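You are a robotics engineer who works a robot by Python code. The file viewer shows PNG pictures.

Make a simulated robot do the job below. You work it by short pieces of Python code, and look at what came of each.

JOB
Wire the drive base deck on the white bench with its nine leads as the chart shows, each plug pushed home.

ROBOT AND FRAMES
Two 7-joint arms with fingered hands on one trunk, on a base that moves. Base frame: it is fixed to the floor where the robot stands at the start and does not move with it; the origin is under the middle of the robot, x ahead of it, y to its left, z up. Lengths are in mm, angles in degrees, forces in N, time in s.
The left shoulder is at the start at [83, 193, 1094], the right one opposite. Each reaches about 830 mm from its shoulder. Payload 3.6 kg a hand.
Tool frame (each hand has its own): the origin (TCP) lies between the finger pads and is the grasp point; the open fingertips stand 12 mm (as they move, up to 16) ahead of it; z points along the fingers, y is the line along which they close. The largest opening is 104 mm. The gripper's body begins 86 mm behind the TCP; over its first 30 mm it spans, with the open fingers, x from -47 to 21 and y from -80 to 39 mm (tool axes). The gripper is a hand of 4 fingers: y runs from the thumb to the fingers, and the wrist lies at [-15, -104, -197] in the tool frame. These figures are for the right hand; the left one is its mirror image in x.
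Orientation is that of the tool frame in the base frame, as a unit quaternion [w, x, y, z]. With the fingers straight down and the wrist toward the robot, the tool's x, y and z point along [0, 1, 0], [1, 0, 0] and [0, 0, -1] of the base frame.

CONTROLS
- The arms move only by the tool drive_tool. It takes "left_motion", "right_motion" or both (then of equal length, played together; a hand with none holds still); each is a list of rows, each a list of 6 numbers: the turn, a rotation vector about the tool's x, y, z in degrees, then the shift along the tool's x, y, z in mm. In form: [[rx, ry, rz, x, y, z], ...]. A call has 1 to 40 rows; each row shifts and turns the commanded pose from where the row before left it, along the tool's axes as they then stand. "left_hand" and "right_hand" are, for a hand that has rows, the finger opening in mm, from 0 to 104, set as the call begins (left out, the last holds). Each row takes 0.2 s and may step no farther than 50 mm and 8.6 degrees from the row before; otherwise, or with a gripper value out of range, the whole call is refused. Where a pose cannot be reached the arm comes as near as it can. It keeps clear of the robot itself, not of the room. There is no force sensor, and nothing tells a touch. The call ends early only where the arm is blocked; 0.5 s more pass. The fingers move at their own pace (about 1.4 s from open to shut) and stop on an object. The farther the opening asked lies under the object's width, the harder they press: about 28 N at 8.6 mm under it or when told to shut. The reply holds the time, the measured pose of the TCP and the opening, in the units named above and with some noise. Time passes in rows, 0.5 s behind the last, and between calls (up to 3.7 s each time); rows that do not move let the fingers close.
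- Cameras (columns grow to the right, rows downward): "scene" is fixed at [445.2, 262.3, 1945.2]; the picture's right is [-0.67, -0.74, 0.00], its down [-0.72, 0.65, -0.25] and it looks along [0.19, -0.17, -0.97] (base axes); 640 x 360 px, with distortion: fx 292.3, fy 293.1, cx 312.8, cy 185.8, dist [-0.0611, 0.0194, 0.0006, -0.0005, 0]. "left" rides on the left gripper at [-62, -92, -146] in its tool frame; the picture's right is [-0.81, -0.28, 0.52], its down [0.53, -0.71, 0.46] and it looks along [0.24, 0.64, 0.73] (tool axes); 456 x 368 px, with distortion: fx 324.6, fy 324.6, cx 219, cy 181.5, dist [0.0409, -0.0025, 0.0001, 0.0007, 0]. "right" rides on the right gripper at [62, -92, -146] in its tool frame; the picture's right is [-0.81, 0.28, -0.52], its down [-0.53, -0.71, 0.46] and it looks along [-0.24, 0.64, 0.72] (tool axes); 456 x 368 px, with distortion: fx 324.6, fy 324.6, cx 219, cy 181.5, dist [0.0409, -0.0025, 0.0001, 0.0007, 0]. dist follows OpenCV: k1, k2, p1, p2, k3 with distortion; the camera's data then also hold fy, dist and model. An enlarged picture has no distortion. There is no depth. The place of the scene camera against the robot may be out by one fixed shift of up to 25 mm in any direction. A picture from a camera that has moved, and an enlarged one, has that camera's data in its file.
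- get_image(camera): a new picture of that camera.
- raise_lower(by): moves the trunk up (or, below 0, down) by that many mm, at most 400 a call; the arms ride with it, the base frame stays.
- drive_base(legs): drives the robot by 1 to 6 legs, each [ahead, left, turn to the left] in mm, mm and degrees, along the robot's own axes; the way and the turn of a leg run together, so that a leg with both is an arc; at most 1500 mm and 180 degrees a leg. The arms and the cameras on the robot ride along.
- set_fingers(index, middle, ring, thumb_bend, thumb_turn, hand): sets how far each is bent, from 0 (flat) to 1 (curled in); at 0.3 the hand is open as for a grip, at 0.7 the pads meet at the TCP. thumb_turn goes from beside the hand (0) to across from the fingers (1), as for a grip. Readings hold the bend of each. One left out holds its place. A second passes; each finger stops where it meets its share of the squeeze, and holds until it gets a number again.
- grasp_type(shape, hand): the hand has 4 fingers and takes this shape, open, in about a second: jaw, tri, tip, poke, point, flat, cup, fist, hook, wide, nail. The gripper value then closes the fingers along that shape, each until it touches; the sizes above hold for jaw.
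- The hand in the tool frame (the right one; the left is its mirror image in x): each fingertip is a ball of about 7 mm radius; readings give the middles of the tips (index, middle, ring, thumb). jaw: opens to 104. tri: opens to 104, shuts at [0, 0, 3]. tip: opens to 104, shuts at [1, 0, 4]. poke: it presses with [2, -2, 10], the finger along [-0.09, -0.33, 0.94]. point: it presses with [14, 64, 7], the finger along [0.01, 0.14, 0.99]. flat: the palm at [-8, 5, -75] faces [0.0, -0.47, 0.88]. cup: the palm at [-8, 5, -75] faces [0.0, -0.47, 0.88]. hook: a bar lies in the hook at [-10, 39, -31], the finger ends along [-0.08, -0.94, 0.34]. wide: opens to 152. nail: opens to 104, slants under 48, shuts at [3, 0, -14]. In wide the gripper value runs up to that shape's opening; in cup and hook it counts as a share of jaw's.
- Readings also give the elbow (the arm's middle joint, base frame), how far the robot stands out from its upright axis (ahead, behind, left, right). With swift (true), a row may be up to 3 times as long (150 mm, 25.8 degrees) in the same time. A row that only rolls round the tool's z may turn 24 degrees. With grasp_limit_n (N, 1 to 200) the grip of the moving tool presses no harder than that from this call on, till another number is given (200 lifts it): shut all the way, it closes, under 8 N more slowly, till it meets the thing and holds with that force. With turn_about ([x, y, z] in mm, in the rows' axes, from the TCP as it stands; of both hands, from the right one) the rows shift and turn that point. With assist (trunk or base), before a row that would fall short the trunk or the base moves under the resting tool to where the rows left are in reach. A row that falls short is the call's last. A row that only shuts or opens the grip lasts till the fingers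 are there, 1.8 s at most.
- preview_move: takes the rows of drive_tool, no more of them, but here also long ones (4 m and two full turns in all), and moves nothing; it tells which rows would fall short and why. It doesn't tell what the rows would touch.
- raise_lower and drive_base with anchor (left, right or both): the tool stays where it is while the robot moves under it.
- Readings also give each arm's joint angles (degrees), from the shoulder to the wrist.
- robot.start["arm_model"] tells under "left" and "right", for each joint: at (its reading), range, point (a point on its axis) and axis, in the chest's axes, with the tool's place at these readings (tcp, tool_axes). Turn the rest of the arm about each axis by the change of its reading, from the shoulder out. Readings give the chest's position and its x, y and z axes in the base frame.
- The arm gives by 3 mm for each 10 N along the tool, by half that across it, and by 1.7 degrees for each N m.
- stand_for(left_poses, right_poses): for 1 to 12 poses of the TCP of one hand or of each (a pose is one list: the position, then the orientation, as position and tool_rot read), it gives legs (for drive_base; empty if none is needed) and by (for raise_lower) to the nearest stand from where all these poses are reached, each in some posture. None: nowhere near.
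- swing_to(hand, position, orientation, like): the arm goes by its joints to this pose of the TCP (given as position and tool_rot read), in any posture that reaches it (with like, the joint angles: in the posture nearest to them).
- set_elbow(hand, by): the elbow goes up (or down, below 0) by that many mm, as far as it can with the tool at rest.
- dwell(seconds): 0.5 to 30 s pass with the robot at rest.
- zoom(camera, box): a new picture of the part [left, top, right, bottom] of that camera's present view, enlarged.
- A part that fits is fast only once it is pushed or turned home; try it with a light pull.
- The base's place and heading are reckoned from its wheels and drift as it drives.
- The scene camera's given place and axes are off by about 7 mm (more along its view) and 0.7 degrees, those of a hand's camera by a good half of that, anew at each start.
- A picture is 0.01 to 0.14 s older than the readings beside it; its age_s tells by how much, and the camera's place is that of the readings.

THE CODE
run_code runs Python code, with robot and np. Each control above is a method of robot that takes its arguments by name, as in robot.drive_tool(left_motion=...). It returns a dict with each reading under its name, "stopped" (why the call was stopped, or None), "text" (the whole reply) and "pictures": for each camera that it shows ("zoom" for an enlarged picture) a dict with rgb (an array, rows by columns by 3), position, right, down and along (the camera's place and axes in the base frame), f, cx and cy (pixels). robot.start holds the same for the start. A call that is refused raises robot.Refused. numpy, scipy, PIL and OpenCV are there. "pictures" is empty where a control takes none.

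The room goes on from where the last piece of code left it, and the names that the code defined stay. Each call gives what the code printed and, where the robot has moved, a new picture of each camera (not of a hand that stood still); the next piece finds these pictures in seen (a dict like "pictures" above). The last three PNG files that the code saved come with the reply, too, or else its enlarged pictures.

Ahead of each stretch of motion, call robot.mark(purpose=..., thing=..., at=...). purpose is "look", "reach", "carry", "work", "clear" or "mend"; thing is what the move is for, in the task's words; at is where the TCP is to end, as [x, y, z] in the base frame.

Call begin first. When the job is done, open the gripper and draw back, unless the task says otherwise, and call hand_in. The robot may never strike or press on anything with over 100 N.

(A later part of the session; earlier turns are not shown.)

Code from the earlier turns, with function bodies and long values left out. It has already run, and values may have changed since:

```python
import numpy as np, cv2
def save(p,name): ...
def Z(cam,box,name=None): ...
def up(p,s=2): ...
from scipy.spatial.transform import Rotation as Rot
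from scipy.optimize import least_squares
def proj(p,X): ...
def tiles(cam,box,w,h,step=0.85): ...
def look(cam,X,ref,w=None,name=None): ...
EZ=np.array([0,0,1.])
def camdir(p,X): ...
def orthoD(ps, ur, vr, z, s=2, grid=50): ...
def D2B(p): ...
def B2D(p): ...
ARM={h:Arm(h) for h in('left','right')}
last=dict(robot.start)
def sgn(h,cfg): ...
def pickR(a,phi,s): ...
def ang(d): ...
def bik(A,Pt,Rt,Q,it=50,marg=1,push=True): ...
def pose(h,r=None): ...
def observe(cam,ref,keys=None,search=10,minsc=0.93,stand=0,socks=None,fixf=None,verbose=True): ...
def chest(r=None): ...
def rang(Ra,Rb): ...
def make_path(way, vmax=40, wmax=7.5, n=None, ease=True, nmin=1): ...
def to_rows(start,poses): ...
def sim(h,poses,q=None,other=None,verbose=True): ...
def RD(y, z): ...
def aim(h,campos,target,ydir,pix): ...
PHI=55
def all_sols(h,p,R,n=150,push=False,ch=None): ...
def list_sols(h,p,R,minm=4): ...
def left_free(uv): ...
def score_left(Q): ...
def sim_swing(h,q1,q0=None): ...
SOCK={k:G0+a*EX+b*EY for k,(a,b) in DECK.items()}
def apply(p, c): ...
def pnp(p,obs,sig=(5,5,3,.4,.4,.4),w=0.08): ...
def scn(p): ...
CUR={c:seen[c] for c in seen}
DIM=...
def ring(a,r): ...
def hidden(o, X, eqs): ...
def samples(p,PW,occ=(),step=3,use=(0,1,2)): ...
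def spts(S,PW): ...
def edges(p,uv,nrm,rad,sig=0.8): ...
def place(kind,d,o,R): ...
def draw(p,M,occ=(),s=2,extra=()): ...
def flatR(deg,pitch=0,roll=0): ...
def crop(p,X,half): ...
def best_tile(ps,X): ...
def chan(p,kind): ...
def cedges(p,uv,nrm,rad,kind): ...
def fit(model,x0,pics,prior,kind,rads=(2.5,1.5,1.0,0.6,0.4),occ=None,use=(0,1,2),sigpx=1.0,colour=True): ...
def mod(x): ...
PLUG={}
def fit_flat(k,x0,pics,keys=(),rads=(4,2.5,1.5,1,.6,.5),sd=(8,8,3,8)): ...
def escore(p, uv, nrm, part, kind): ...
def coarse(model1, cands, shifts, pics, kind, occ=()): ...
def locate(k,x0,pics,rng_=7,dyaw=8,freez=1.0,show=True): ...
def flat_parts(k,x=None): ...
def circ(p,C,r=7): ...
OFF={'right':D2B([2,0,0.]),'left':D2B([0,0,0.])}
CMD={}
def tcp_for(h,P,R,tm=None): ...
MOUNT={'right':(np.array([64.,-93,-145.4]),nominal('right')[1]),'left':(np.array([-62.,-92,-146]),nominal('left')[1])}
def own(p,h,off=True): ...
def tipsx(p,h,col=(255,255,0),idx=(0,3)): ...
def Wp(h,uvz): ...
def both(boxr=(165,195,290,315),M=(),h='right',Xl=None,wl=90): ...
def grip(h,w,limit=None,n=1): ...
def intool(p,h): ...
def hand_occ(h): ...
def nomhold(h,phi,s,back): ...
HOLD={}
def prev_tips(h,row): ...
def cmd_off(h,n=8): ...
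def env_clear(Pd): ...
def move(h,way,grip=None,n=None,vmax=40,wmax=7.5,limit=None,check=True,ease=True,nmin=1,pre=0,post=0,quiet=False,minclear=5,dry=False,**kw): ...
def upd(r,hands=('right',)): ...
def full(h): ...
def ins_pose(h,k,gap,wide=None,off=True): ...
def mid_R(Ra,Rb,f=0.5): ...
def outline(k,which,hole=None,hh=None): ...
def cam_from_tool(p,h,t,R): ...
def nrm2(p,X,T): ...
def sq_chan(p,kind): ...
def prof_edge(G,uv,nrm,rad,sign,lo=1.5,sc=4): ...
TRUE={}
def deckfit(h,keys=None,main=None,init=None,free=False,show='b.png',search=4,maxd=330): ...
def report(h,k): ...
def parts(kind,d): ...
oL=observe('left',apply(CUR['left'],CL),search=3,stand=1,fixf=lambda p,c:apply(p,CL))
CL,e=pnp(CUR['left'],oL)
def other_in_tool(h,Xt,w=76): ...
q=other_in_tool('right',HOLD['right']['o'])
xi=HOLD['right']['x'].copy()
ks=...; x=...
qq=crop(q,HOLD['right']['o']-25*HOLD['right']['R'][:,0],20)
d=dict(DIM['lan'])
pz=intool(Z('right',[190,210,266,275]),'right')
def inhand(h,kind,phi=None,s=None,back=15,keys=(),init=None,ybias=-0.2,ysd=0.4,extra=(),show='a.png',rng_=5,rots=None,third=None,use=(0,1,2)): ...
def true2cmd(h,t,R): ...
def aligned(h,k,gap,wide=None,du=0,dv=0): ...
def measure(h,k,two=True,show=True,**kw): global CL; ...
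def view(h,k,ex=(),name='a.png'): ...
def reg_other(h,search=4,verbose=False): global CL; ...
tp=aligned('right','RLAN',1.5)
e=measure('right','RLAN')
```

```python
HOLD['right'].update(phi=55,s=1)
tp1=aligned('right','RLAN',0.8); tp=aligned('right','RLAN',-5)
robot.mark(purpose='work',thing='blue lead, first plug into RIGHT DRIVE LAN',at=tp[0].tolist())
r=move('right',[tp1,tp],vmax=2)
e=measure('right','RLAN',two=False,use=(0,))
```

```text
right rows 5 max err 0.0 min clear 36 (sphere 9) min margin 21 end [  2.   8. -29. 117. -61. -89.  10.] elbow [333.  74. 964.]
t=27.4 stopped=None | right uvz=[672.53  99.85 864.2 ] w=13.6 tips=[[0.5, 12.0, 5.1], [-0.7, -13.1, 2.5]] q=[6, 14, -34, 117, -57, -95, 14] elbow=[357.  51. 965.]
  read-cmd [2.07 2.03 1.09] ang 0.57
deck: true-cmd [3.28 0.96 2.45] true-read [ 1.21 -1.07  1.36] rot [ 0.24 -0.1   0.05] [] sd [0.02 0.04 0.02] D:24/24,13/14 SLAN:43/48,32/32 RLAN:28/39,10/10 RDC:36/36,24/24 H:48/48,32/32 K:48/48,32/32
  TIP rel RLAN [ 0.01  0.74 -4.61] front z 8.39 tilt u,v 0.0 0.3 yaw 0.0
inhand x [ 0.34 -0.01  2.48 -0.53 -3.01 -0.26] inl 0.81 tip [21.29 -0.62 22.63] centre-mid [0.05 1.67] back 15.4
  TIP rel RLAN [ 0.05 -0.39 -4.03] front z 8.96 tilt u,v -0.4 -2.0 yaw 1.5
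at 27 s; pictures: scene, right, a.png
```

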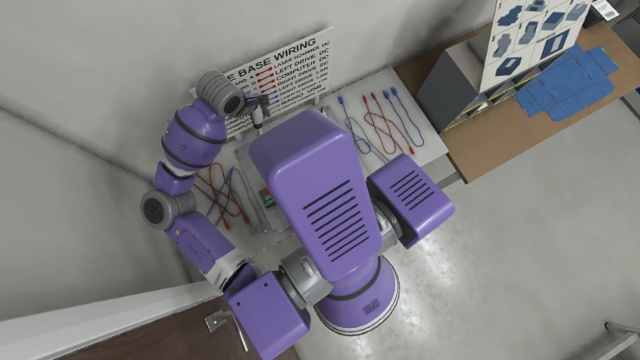

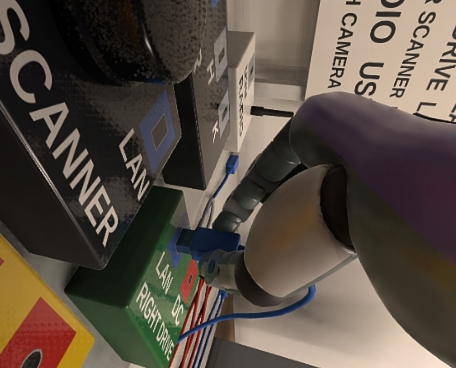

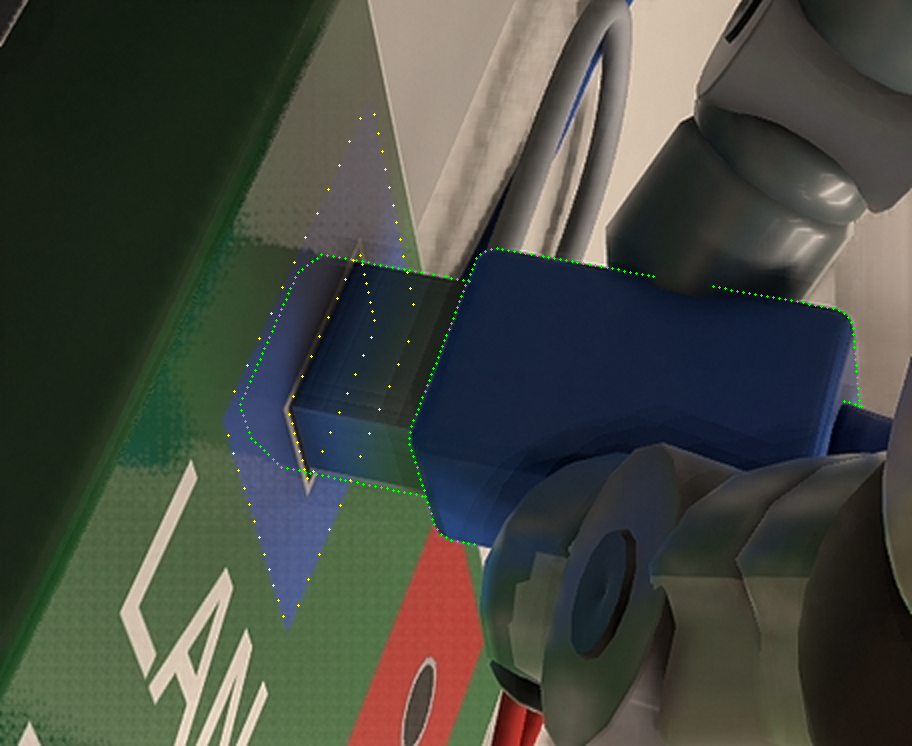

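```python
def shift(h,du,dv,dz): return CMD[h][0]+D2B([du,dv,dz]),CMD[h][1]
tp=shift('right',0,-0.9,-10.5)
robot.mark(purpose='work',thing='blue lead, first plug into RIGHT DRIVE LAN',at=tp[0].tolist())
r=move('right',[shift('right',0,-0.7,-2),tp],vmax=2.5)
e=measure('right','RLAN',two=False,use=(0,))
```

```text
right rows 6 max err 0.0 min clear 28 (sphere 8) min margin 22 end [  2.   8. -29. 115. -61. -88.  12.] elbow [332.  74. 964.]
t=29.1 stopped=None | right uvz=[671.95  98.88 855.  ] w=12.7 tips=[[2.6, 12.2, 2.8], [0.0, -12.3, 2.1]] q=[6, 14, -34, 115, -57, -94, 15] elbow=[354.  50. 966.]
  read-cmd [1.49 1.96 2.39] ang 0.51
deck: true-cmd [3.66 1.39 4.53] true-read [ 2.17 -0.57  2.14] rot [-0.11 -0.15 -0.09] [] sd [0.03 0.05 0.02] D:22/22,7/7 SLAN:44/48,32/32 RLAN:33/35,13/15 RDC:25/25,10/10 H:48/48,32/32 K:48/48,32/32
  TIP rel RLAN [  0.52  -0.9  -12.45] front z 0.54 tilt u,v -0.3 -2.0 yaw 1.4
inhand x [-0.42 -0.46  4.3   1.27 -5.21 -0.44] inl 0.92 tip [20.7  -0.62 22.72] centre-mid [-0.33  2.95] back 14.9
  TIP rel RLAN [  0.52  -1.31 -12.03] front z 0.93 tilt u,v -0.5 -4.2 yaw -0.4
at 29 s; pictures: scene, right, a.png
```

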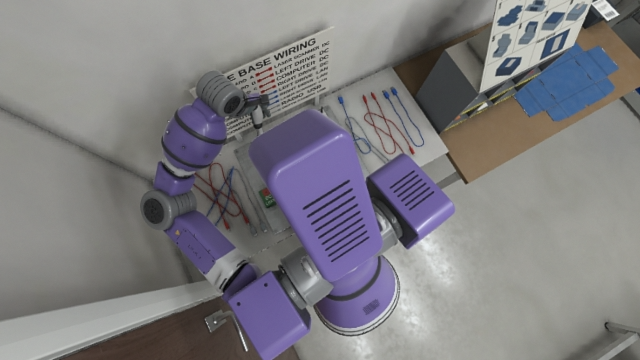

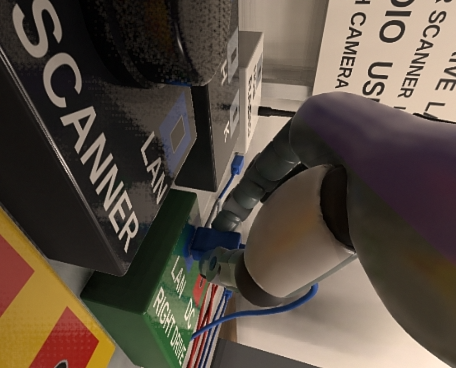

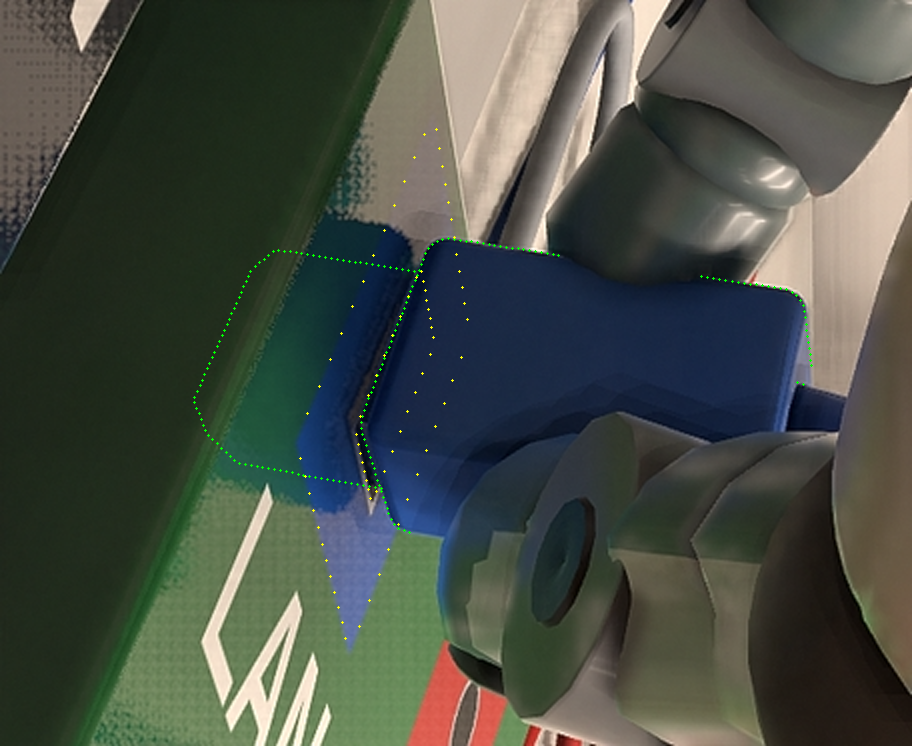

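```python
tp=shift('right',0,-1.0,-2.5)
r=move('right',[tp],vmax=1.5,check=False)
e=measure('right','RLAN',two=False,use=(0,))
```

```text
t=29.6 stopped=None | right uvz=[671.79  98.32 854.6 ] w=12.8 tips=[[2.6, 12.2, 2.8], [0.0, -12.3, 2.1]] q=[6, 14, -34, 115, -57, -94, 16] elbow=[353.  51. 966.]
  read-cmd [1.33 2.4  4.49] ang 0.50
deck: true-cmd [3.73 1.64 6.38] true-read [ 2.41 -0.77  1.88] rot [ 0.01 -0.02  0.04] [] sd [0.04 0.06 0.03] SLAN:48/48,32/32 RLAN:34/35,6/7 RDC:24/24,6/8 H:48/48,32/32 K:48/48,32/32
  TIP rel RLAN [  0.6   -2.06 -12.69] front z 0.27 tilt u,v -0.5 -4.2 yaw -0.3
inhand x [-0.37 -0.72  3.37 -1.07 -0.87 -2.31] inl 0.87 tip [21.87 -1.3  21.22] centre-mid [-0.13  3.14] back 14.7
  TIP rel RLAN [ -0.1   -0.17 -12.75] front z 0.24 tilt u,v -2.3 0.1 yaw 2.0
at 30 s; pictures: scene, a.png
```

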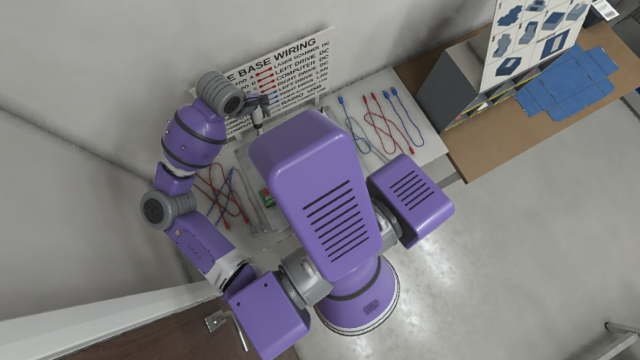

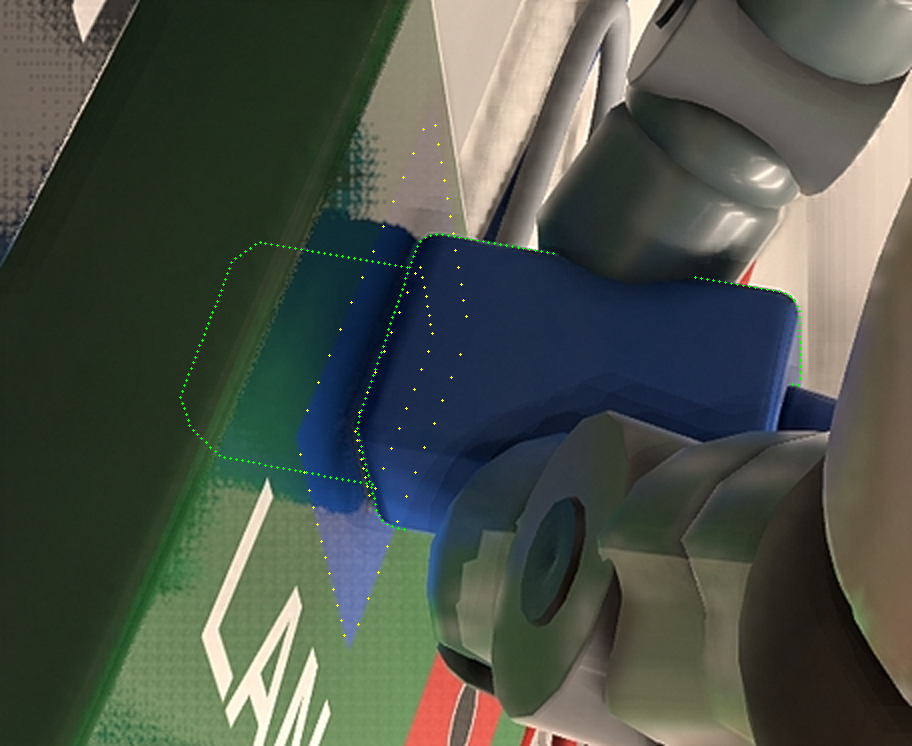

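```python
tp=shift('right',0,1.0,7.5)
robot.mark(purpose='work',thing='light pull on the plug in RIGHT DRIVE LAN',at=tp[0].tolist())
r=move('right',[tp],vmax=3,check=False)
e=measure('right','RLAN',two=False,use=(0,))
```

```text
t=30.9 stopped=None | right uvz=[672.74  97.43 858.1 ] w=13.7 tips=[[1.1, 12.1, 3.0], [3.7, -14.3, 2.9]] q=[6, 14, -34, 116, -56, -94, 15] elbow=[354.  47. 965.]
  read-cmd [2.28 0.51 0.49] ang 0.63
deck: true-cmd [0.16 2.96 7.34] true-read [-2.12  2.45  6.85] rot [0.44 0.29 0.07] [] sd [0.07 0.18 0.08] D:10/27,3/24 SLAN:1/48,2/32 RLAN:8/39,0/6 RDC:3/22 H:17/48,0/32 K:4/48,6/32
  TIP rel RLAN [-3.87  2.34 -4.31] front z 8.68 tilt u,v -2.7 0.4 yaw 2.1
inhand x [0.06 0.22 2.39 1.03 0.56 2.09] inl 0.84 tip [24.08 -0.41 20.9 ] centre-mid [-0.33  2.53] back 15.0
  TIP rel RLAN [-3.03  3.92 -5.9 ] front z 7.09 tilt u,v 1.6 1.9 yaw -0.1
at 31 s; pictures: scene, a.png
```

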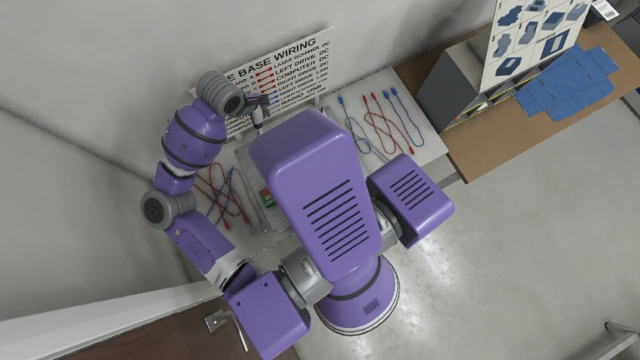

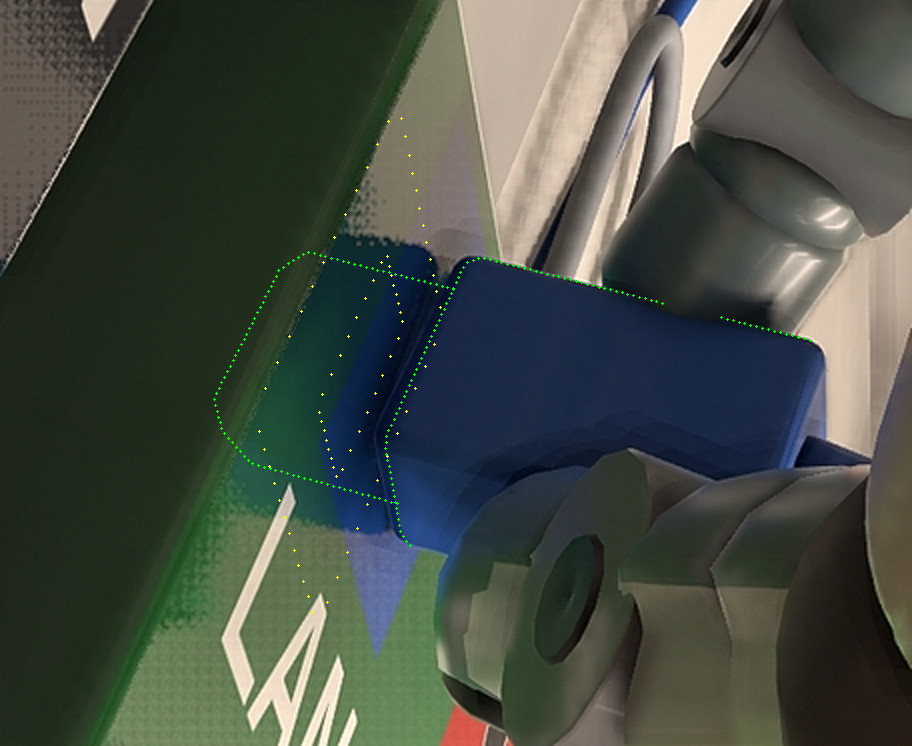

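```python
RO={'right':D2B([1.8,-0.6,1.7]),'left':np.zeros(3)}
def measure(h,k,two=True,show=True,search=3.5,**kw):
    H=HOLD[h]; t,R=pose(h); deckfit(h,main=k,init=(t+RO[h],R),show=None,search=search)
    ex=[]
    if two:
        reg_other(h); ex=[other_in_tool(h,H['o']-15*H['R'][:,0])]
    inhand(h,H['kind'],phi=H['phi'],s=H['s'],init=True,extra=ex,show=None,**kw); e=report(h,k)
    if show: view(h,k,ex)
    return e
e=measure('right','RLAN',two=False,use=(0,))
```

```text
deck: true-cmd [2.76 0.03 1.48] true-read [ 0.49 -0.49  0.99] rot [ 0.03  0.22 -0.04] [] sd [0.03 0.05 0.02] D:24/24,13/13 SLAN:43/48,32/32 RLAN:32/32,5/11 RDC:19/19 H:48/48,32/32 K:48/48,32/32
  TIP rel RLAN [ -0.41   0.87 -11.75] front z 1.24 tilt u,v 1.7 1.7 yaw -0.1
inhand x [ 0.76  0.45  2.7   0.75 -0.28  2.65] inl 0.84 tip [24.36 -0.05 21.7 ] centre-mid [-0.28  2.62] back 15.8
  TIP rel RLAN [ -0.04   0.39 -12.45] front z 0.54 tilt u,v 2.2 0.9 yaw 0.2
at 31 s; pictures: a.png
```

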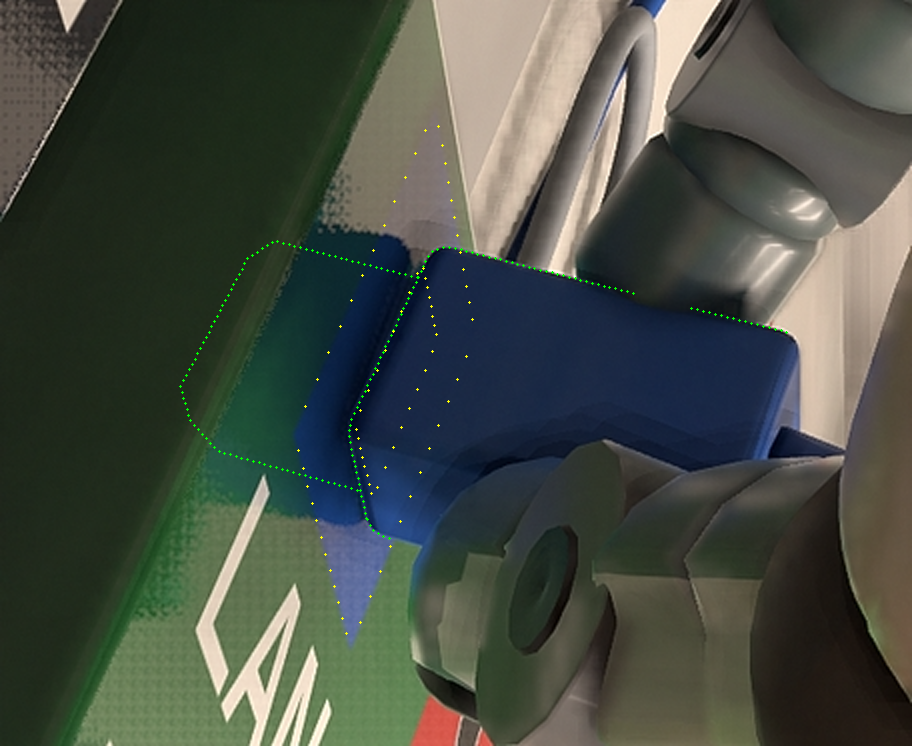

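```python
r=move('right',[shift('right',0,0,1.6)],vmax=3,check=False)
e=measure('right','RLAN',two=False,use=(0,))
```

```text
t=31.6 stopped=None | right uvz=[672.83  97.45 858.6 ] w=12.3 tips=[[1.7, 10.6, 2.2], [2.8, -12.1, 3.6]] q=[6, 14, -34, 116, -56, -94, 14] elbow=[352.  49. 966.]
  read-cmd [ 2.37  0.54 -0.61] ang 0.71
deck: true-cmd [2.89 0.06 0.37] true-read [ 0.52 -0.48  0.98] rot [-0.06  0.19 -0.02] [] sd [0.03 0.05 0.02] D:24/24,13/13 SLAN:45/48,32/32 RLAN:33/35,7/16 RDC:22/22,6/6 H:48/48,32/32 K:47/48,32/32
  TIP rel RLAN [  0.06   0.41 -11.96] front z 1.03 tilt u,v 2.2 0.9 yaw 0.2
inhand x [1.42 0.44 3.13 1.48 0.02 2.02] inl 0.88 tip [24.55  0.15 22.34] centre-mid [-0.14  3.13] back 16.4
  TIP rel RLAN [  0.26   0.01 -12.49] front z 0.51 tilt u,v 1.6 1.1 yaw -0.5
at 32 s; pictures: scene, a.png
```

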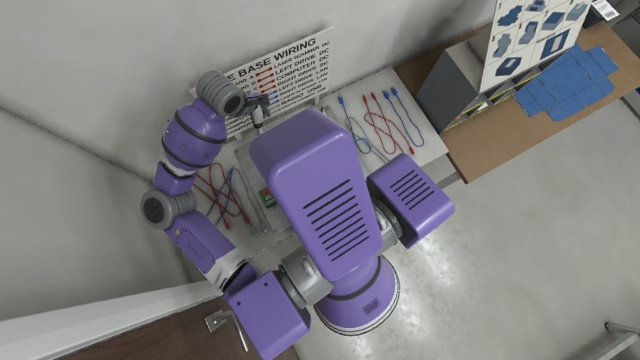

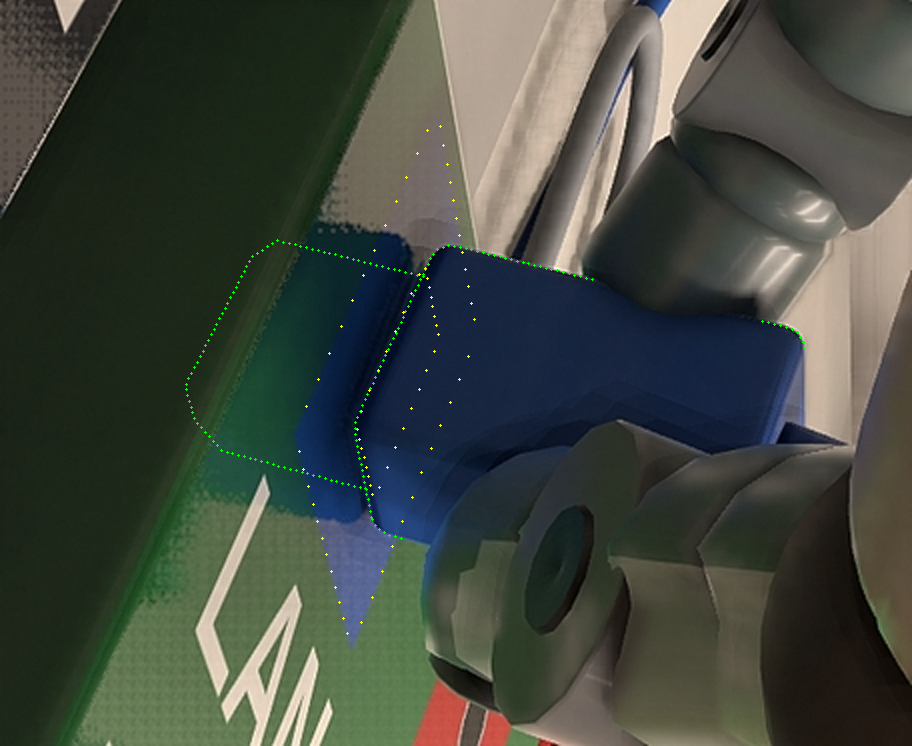

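```python
def pile(side='right',name='a.png',s=2.0):
    box=[325,70,450,190] if side=='right' else [165,140,280,250]
    T=[scn(p) for p in tiles('scene',box,106,60)]
    save(orthoD(T,(490,965),(-365,60) if side=='right' else (400,800),803,s),name); return T
def deckview(name='b.png',cam='left',s=1.7,vr=(-120,470),z=835):
    T=[apply(p,CL) for p in tiles(cam,[190,20,456,368] if cam=='left' else [0,20,266,368],133,107)]
    save(orthoD(T,(500,945),vr,z,s,grid=100),name); return T
T=pile(); TL=deckview()
```

```text
at 32 s; pictures: a.png, b.png
```

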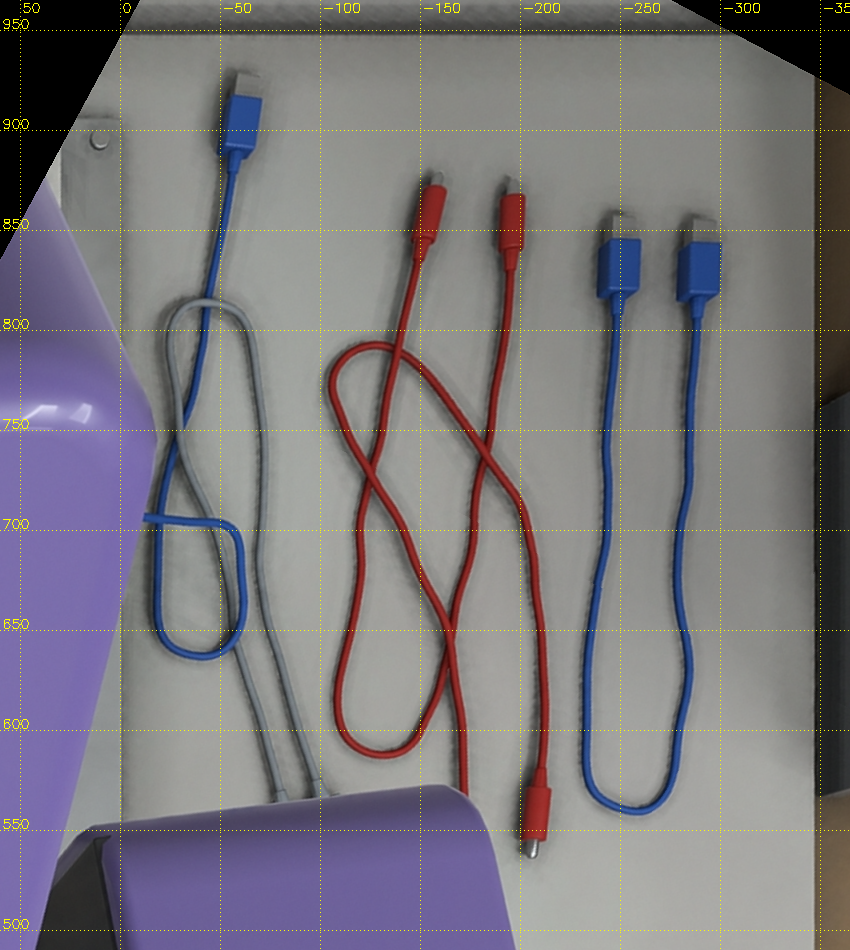

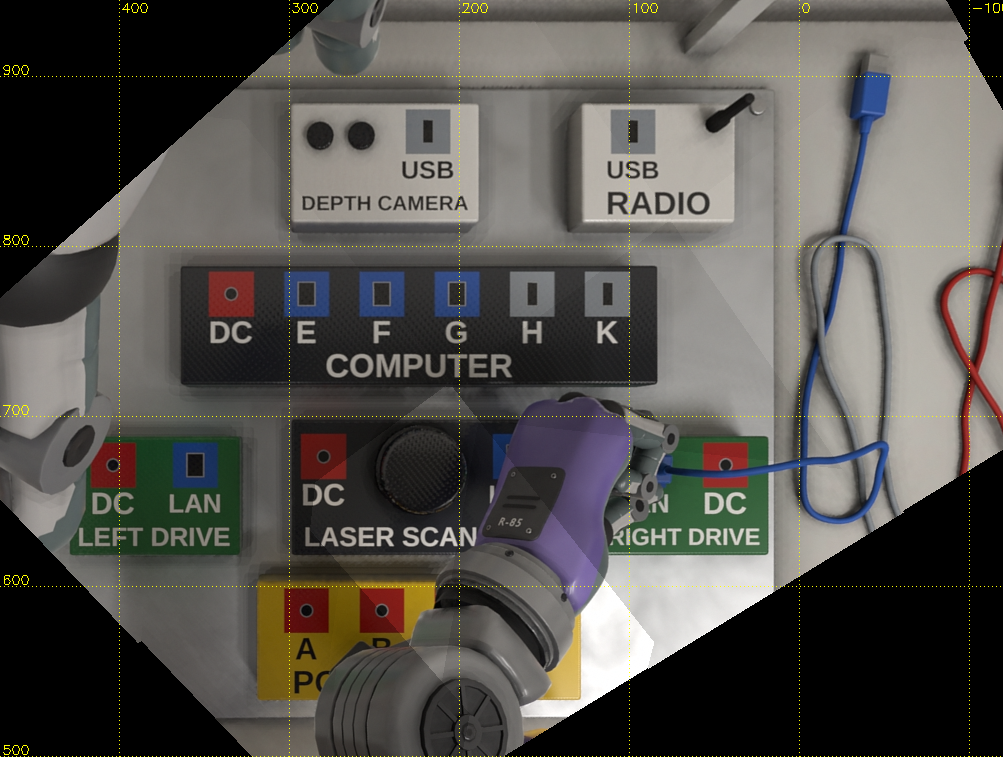

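```python
HOLD['right']=None
gx=np.array([544.0,-108.3,804.2,196.5]); PLUG['g1b']=gx; PLUG['g1a']=np.array([537,-87.6,804.2,194.5])
def pf(k,a,y,z): # point in a flat plug's axes (y = tool y of the right hand in B)
    x=PLUG[k]; A=ang(x[3]); return D2B([x[0],x[1],z])+a*A+y*np.cross(A,EZ)
Rg=pickR(ang(gx[3]),PHI,1)
t,R=CMD['right']; back=t-R[:,2]*40+[0,0,8]
hov=pf('g1b',-33,-3,835)
way=[(back,R),(D2B([600,60,960]),mid_R(R,Rg,0.35)),(D2B([575,-70,930]),mid_R(R,Rg,0.8)),(hov+[0,0,25],Rg),(hov,Rg)]
poses=make_path([CMD['right']]+way); o=sim('right',poses)
for x in o[::2]: print(np.round(x[0]),round(x[1],1),round(x[2]),np.round(B2D(x[4][2])))
print(robot.preview_move(right_motion=to_rows(CMD['right'],poses))['text'])
list_sols('right',hov,Rg,10)
```

```text
right rows 21 max err 83.4 min clear 35 (sphere 9) min margin 1 end [  33.   64.  -41.   69.  102. -102.  -96.] elbow [ 475. -152. 1132.]
[  6.  10. -34. 117. -60. -95.  11.] 0.0 35 [351.  70. 962.]
[  4.   6. -30. 129. -55. -95.  -5.] 0.0 72 [340.  89. 962.]
[  0.   6. -20. 143. -38. -99. -24.] 9.1 103 [321.  82. 965.]
[  -2.    3.   -2.  143.  -15. -108.  -42.] 77.8 80 [310.  89. 967.]
[  -2.   22.   12.  143.   23. -114.  -31.] 69.5 98 [331. -19. 991.]
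[-15.  48.  25. 143.  57. -96. -23.] 18.1 139 [ 328. -137. 1087.]
[-22.  55.  33. 133.  76. -91. -39.] 0.0 141 [ 329. -162. 1126.]
[-23.  64.  31. 118.  90. -91. -55.] 0.0 135 [ 352. -180. 1159.]
[-17.  76.  14. 103. 105. -89. -71.] 0.0 127 [ 401. -193. 1199.]
[  19.   70.  -23.   83.  104. -101.  -86.] 0.0 101 [ 445. -173. 1158.]
[  33.   64.  -41.   69.  102. -102.  -96.] 0.0 53 [ 475. -152. 1132.]
right hand would fall short: row 6, 7, 8, 9, 10, 11, 12, 13, 14, 15, 16, 17, 18 (row 6: joint 4 at its end (1 is at the shoulder); short by 23.0 mm and 7.0 degrees; another posture of the arm reaches the last pose; with assist the robot looks for a place from which the rows are in reach)
right fingertips at the last pose, as now bent (base frame): [[531.0, -230.0, 833.0], [574.0, -241.0, 879.0], [592.0, -243.0, 875.0], [530.0, -254.0, 834.0]]
   [  31.   63.  -37.   69.  100. -103.  -96.] m12 cl53 elbow [ 473. -150. 1126.]
   [ 44.  68. -60.  69. 110. -96. -98.] m19 cl53 elbow [ 489. -157. 1153.]
   [  60.   70.  -85.   69.  119.  -90. -100.] m25 cl53 elbow [ 507. -158. 1176.]
   [  79.   69. -112.   69.  129.  -84. -105.] m31 cl53 elbow [ 528. -154. 1199.]
   [ 32.  64. -40.  69. -79. 102.  84.] m13 cl53 elbow [ 474. -151. 1130.]
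   [ 86.  10. 123.  69.  68.  95.  13.] m20 cl53 elbow [ 663.   64. 1151.]
   [ 46.  68. -63.  69. -69.  95.  82.] m20 cl53 elbow [ 491. -157. 1157.]
   [ 62.  70. -87.  69. -60.  89.  79.] m26 cl53 elbow [ 509. -158. 1179.]
   [  82.   68. -117.   69.  -49.   83.   75.] m30 cl53 elbow [ 532. -153. 1202.]
at 32 s; pictures: scene
```

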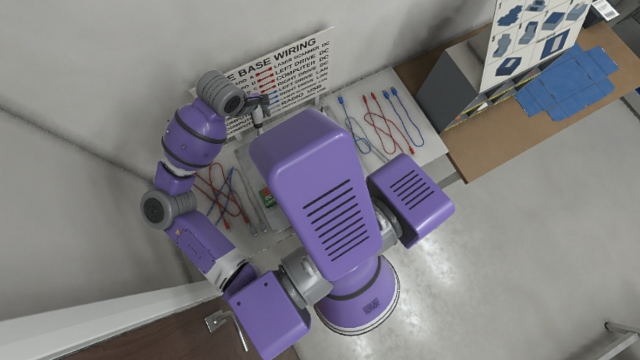

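```python
def solve(h,p,R,q0,push=True,it=40):
    ch=chest(); Q,e,*_=bik(ARM[h],(ch[1].T@(p-ch[0]))[None],(ch[1].T@R)[None],np.array(q0,float)[None],it=it,push=push); return Q[0],e[0]
def jway(h,a,b,qa,qb,fs=(.2,.4,.6,.8),zmin=None,umax=860):
    qa,ea=solve(h,*a,qa,push=False); qb,eb=solve(h,*b,qb,push=False); ch=chest(); out=[]
    if max(ea,eb)>1: print('ik err',ea,eb)
    for f in fs:
        p,R,_=ARM[h].fk(qa+f*(qb-qa)); p=B2D(ch[0]+ch[1]@p); R=ch[1]@R
        if zmin: p[2]=np.clip(p[2],*zmin)
        p[0]=min(p[0],umax); out.append((D2B(p),R))
    return out
def qnow(h): return np.array(last[h+'_joint angles'])
def dry(h,way,every=3,**kw):
    poses=make_path([CMD[h]]+way,**kw); o=sim(h,poses)
    for x,p in list(zip(o,poses))[::every]: print(np.round(B2D(p[0])),np.round(x[0]),round(x[1],1),round(x[2]),np.round(B2D(x[4][2])))
    print(robot.preview_move(**{h+'_motion':to_rows(CMD[h],poses)})['text'].split('\n')[0])
b=(hov+[0,0,30],Rg)
J=jway('right',(back,R),b,qnow('right'),[44,68,-60,69,110,-96,-98]); print([np.round(B2D(p)) for p,_ in J])
J=jway('right',(back,R),b,qnow('right'),[44,68,-60,69,110,-96,-98],zmin=(930,990))
way=[(back,R)]+J+[b,(hov,Rg)]; dry('right',way,2)
```

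```text
[array([665., 108., 803.]), array([635.,  41., 753.]), array([594., -36., 754.]), array([565., -86., 796.])]
right rows 26 max err 25.7 min clear 36 (sphere 9) min margin 1 end [  93.   16.  135.   69. -125.  -86. -163.] elbow [ 670.   39. 1184.]
[670. 113. 873.] [  6.  10. -34. 117. -60. -95.  11.] 0.0 36 [351.  70. 962.]
[670. 128. 905.] [  6.   5. -32. 123. -59. -96.  -7.] 0.0 59 [351.  99. 960.]
[668. 121. 922.] [  7.   1. -27. 128. -53. -99. -28.] 0.0 70 [354. 114. 959.]
[666. 111. 930.] [   8.   -2.  -22.  130.  -48. -102.  -48.] 0.0 74 [358. 133. 960.]
[660.  95. 930.] [   9.   -9.  -13.  130.  -46. -104.  -69.] 0.0 73 [363. 166. 964.]
[648.  67. 930.] [  11.  -15.   -4.  131.  -46. -108.  -90.] 0.0 80 [372. 192. 969.]
[633.  36. 930.] [  15.  -22.    8.  130.  -51. -109. -113.] 0.0 84 [389. 227. 981.]
[614.   0. 930.] [  23.  -22.   21.  127.  -55. -114. -132.] 13.3 86 [427. 225. 984.]
[595. -35. 930.] [  31.  -22.   34.  121.  -65. -114. -151.] 24.9 88 [467. 224. 993.]
[574. -66. 930.] [  46.  -22.   54.  115.  -76. -114. -169.] 12.5 96 [ 529.  225. 1022.]
[565. -87. 930.] [  89.  -19.  105.  104. -109.  -83. -171.] 8.0 104 [ 655.  220. 1175.]
[573. -98. 905.] [ 109.    7.  134.   91. -135.  -72. -162.] 0.0 105 [ 691.   90. 1267.]
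[ 576. -102.  857.] [  98.   16.  136.   73. -129.  -85. -163.] 0.0 75 [ 676.   38. 1208.]
right hand would fall short: row 11, 12, 13, 14, 15, 16, 17, 18, 19, 20, 21 (row 11: the arm would meet the robot's body; short by 7.0 mm and 3.0 degrees; another posture of the arm reaches the last pose; with assist the robot looks for a place from which the rows are in reach)
at 32 s; pictures: scene
```

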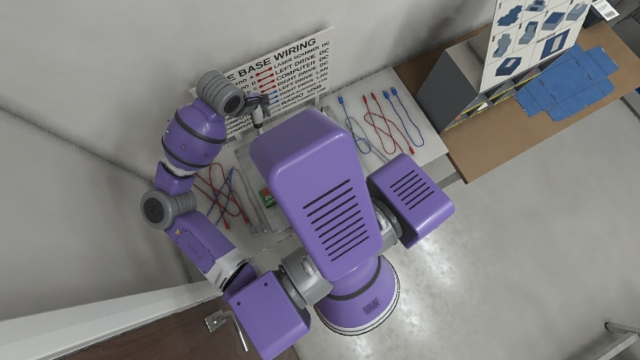

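```python
def tryway(h,way,**kw):
    poses=make_path([CMD[h]]+way,**kw); o=sim(h,poses); print('   ',robot.preview_move(**{h+'_motion':to_rows(CMD[h],poses)})['text'].split('\n')[0][:200])
for v1,v2 in [((720,40,950),(690,-110,940)),((700,20,950),(640,-120,935)),((690,0,945),(610,-130,925))]:
    way=[(back,R),(D2B(v1),mid_R(R,Rg,0.25)),(D2B(v2),mid_R(R,Rg,0.68)),(hov+[0,0,30],Rg),(hov,Rg)]; tryway('right',way)
```

```text
right rows 21 max err 0.0 min clear 35 (sphere 9) min margin 8 end [  33.   64.  -42.   69.  102. -102.  -96.] elbow [ 476. -152. 1132.]
    every row is in reach
right rows 21 max err 0.0 min clear 35 (sphere 9) min margin 5 end [  33.   64.  -41.   69.  102. -102.  -96.] elbow [ 476. -152. 1132.]
    every row is in reach
right rows 21 max err 0.0 min clear 35 (sphere 9) min margin 4 end [  33.   64.  -41.   69.  102. -102.  -96.] elbow [ 476. -152. 1132.]
    every row is in reach
at 32 s; pictures: scene
```

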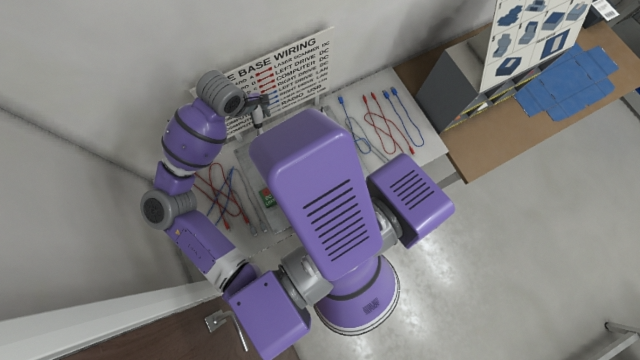

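```python
back=t-R[:,2]*45+[0,0,10]
robot.mark(purpose='clear',thing='plug in RIGHT DRIVE LAN',at=back.tolist())
r=move('right',[(t-R[:,2]*20,R),(back,R)],grip=28,pre=2,vmax=20,ease=False)
hov=pf('g1b',-33,-3,845)-OFF['right']
way=[(D2B([700,110,955]),mid_R(R,Rg,0.1)),(D2B([722,25,970]),mid_R(R,Rg,0.3)),(D2B([675,-115,945]),mid_R(R,Rg,0.68)),(hov+[0,0,30],Rg),(hov,Rg)]
robot.mark(purpose='reach',thing='grey lead, first plug',at=hov.tolist())
r=move('right',way,grip=13)
CUR['right']=r['pictures'].get('right',CUR['right'])
```

```text
right rows 3 max err 0.0 min clear 33 (sphere 9) min margin 20 end [  6.   4. -34. 119. -65. -95.   5.] elbow [346. 101. 960.]
t=34.0 stopped=None | right uvz=[671.98 134.7  895.7 ] w=30.2 tips=[[-0.1, 21.6, 3.3], [0.0, -22.2, 3.2]] q=[9, 8, -37, 119, -61, -100, 8] elbow=[366.  84. 961.]
  read-cmd [2.15 1.17 0.33] ang 0.59
right rows 20 max err 0.0 min clear 63 (sphere 9) min margin 3 end [  32.   66.  -40.   71.  103. -102.  -95.] elbow [ 472. -156. 1139.]
t=38.4 stopped=None | right uvz=[ 573.36 -102.43  843.2 ] w=10.6 tips=[[1.1, 12.5, 4.5], [0.3, -13.6, 3.3]] q=[26, 61, -26, 70, 96, -108, -95] elbow=[ 463. -146. 1115.]
  read-cmd [-1.13 -0.63 -1.8 ] ang 0.44
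at 38 s; pictures: scene, right
```

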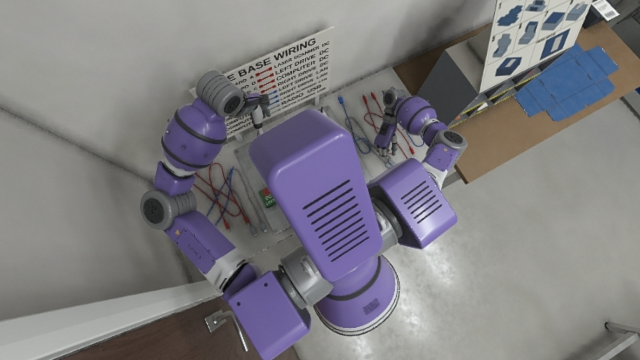

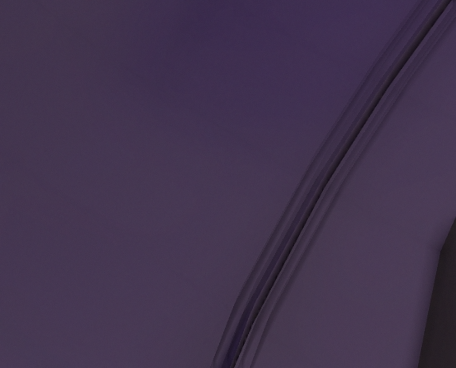

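```python
def cam_fore(h,q):
    p,R,pts=ARM[h].fk(q); c=p+R@MOUNT[h][0]; w=pts[5]; ax=ARM[h].fk(q,True)[3][3:,4]; ax=ax/np.linalg.norm(ax); ax=ax*np.sign(ax@(pts[3]-w))
    d=c-w; s=d@ax; return s,np.linalg.norm(d-s*ax)
print(cam_fore('right',qnow('right')))
Q,m,cl,el=all_sols('right',*CMD['right'],400); k=np.where((Q[:,5]<0)&(Q[:,4]>0)&(Q[:,2]<10))[0]; k=k[np.argsort(el[k,2])]
for i in k[::max(1,len(k)//12)]: print(np.round(Q[i]),np.round(el[i]),np.round(cam_fore('right',Q[i])),round(cl[i]))
save(up(Z('scene',[350,75,480,190])),'a.png')
```

```text
(np.float64(88.00018541560189), np.float64(35.99955706493376))
[  22.   56.  -15.   71.   87. -114.  -94.] [ 453. -135. 1095.] [90. 30.] 63
[  22.   56.  -15.   71.   87. -114.  -94.] [ 453. -136. 1095.] [90. 30.] 63
[  22.   57.  -17.   71.   89. -113.  -94.] [ 455. -139. 1100.] [90. 31.] 63
[  23.   58.  -19.   71.   91. -112.  -94.] [ 456. -141. 1103.] [90. 32.] 63
[  24.   59.  -22.   71.   93. -110.  -94.] [ 458. -144. 1109.] [89. 33.] 63
[  27.   62.  -29.   71.   97. -107.  -94.] [ 463. -150. 1122.] [88. 36.] 63
[  29.   64.  -35.   71.  100. -104.  -94.] [ 467. -153. 1131.] [87. 39.] 63
[ 37.  68. -49.  71. 107. -99. -96.] [ 478. -159. 1150.] [83. 46.] 63
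[ 43.  69. -58.  71. 110. -97. -97.] [ 484. -161. 1159.] [81. 50.] 63
[ 54.  71. -75.  71. 116. -92. -98.] [ 496. -162. 1176.] [77. 56.] 63
[  74.   71. -103.   71.  125.  -86. -102.] [ 516. -160. 1198.] [70. 65.] 63
[  90.   68. -128.   71.  135.  -81. -106.] [ 536. -153. 1218.] [62. 72.] 63
[ 101.   64. -146.   71.  144.  -77. -111.] [ 557. -142. 1233.] [53. 79.] 63
at 38 s; pictures: a.png
```

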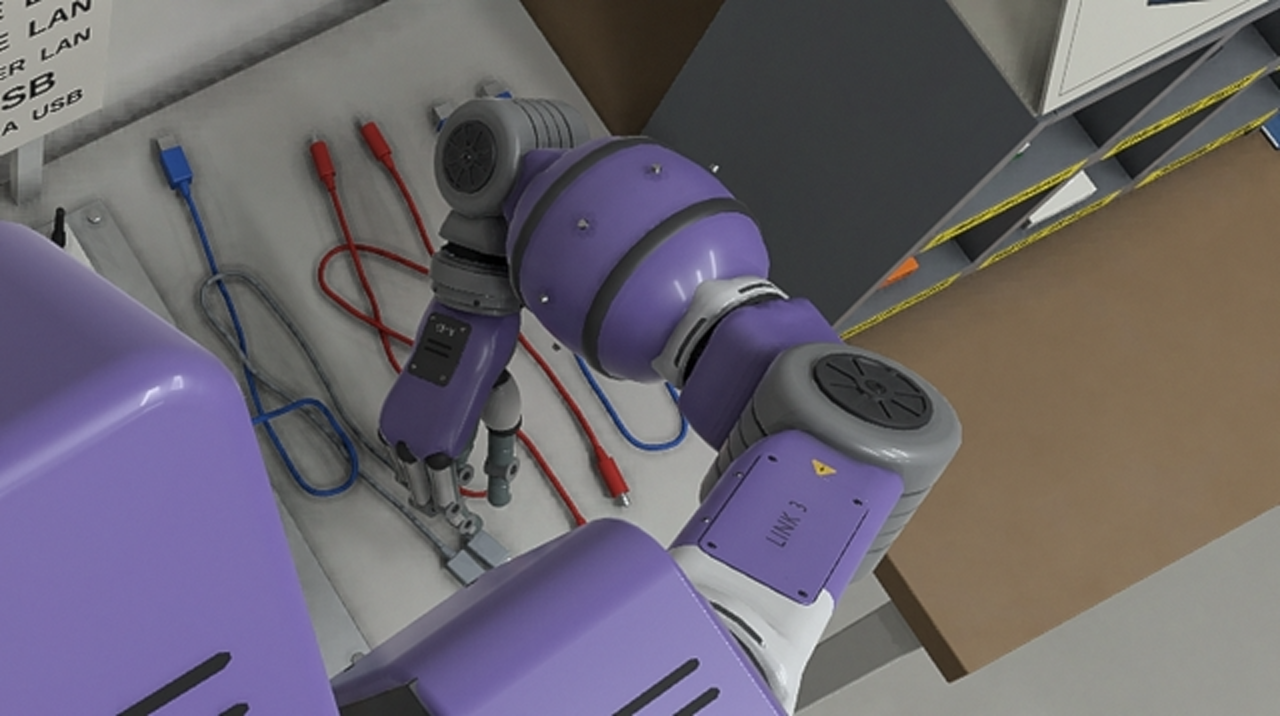

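```python
robot.mark(purpose='reach',thing='grey lead, first plug (elbow up to straighten the wrist)',at=CMD['right'][0].tolist())
r=robot.set_elbow(hand='right',by=100); upd(r); print(cam_fore('right',qnow('right')))
save(up(full('right')),'a.png')
```

```text
t=41.0 stopped=None | right uvz=[ 573.46 -102.4   843.7 ] w=10.6 tips=[[1.1, 12.5, 4.5], [0.3, -13.6, 3.3]] q=[88, 68, -126, 71, 134, -82, -107] elbow=[ 534. -155. 1214.]
(np.float64(61.468736612588295), np.float64(72.51305253623147))
at 41 s; pictures: scene, a.png
```

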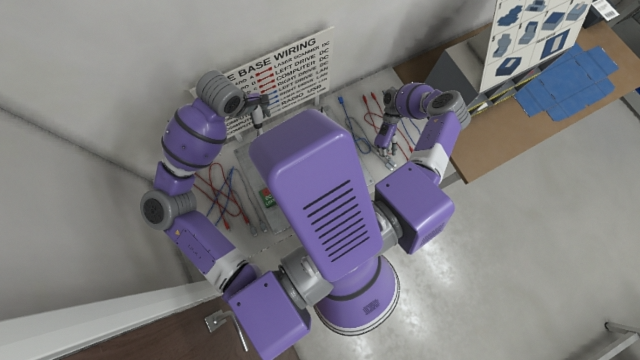

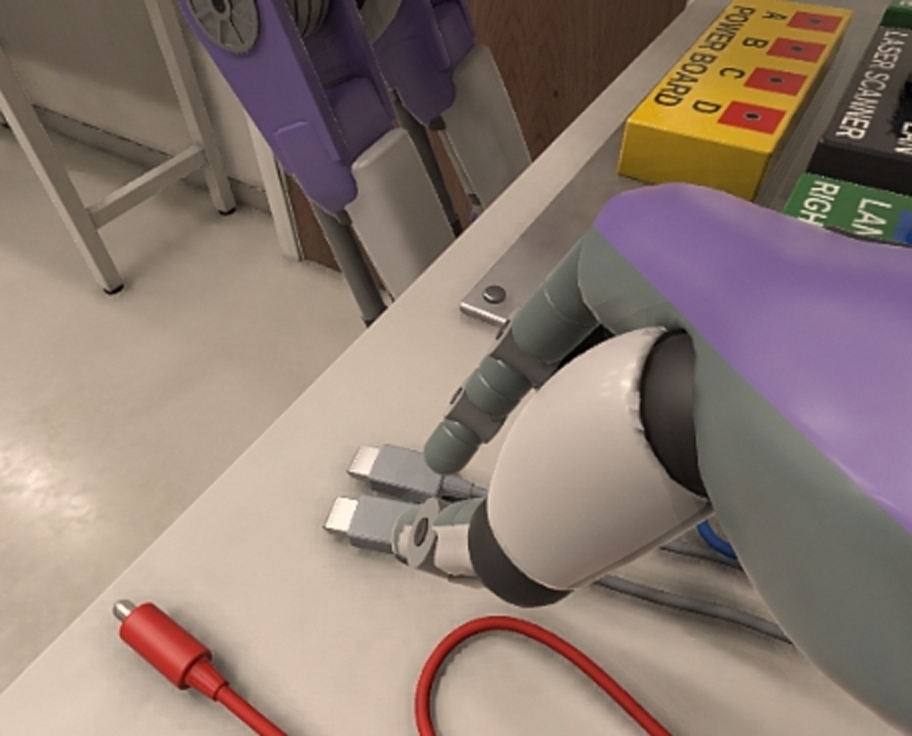

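```python
t,R=pose('right'); print('cmd-read',B2D(cmd_off('right').mean(0)),B2D(CMD['right'][0]-t))
deckfit('right',init=(t+RO['right'],R),maxd=480,search=4)
def ownT(p,h): 
    q=cam_from_tool(p,h,*TRUE[h]); q['occ']=[V@TRUE[h][1].T+TRUE[h][0] for V in hand_occ(h)]; return q
DIM['usb'].update(l=11.5,c=1.5,cd=1.2,cw=0.6,r=1.45)
pa=ownT(Z('right',[155,210,250,290]),'right')
ims=locate('g1a',PLUG['g1a'],[pa],rng_=5,dyaw=4,freez=0.2)+locate('g1b',PLUG['g1b'],[pa],rng_=5,dyaw=4,freez=0.2)
save(np.hstack([up(pa),draw(pa,[flat_parts('g1a'),flat_parts('g1b')])]),'a.png')
```

```text
cmd-read [0.92 1.49 0.94] [1.04 0.6  1.3 ]
deck: true-cmd [-0.75  2.47 -2.64] true-read [ 0.29  3.08 -1.34] rot [-0.05 -0.14  0.28] [] sd [0.1  0.42 0.31] B:48/48,24/24 C:48/48,24/24 D:48/48,24/24
g1a [533.9  -85.82 804.3  193.86] score 0.58 0.31
g1b [ 540.41 -106.68  804.29  198.63] score 0.72 0.47
at 41 s; pictures: scene, a.png
```

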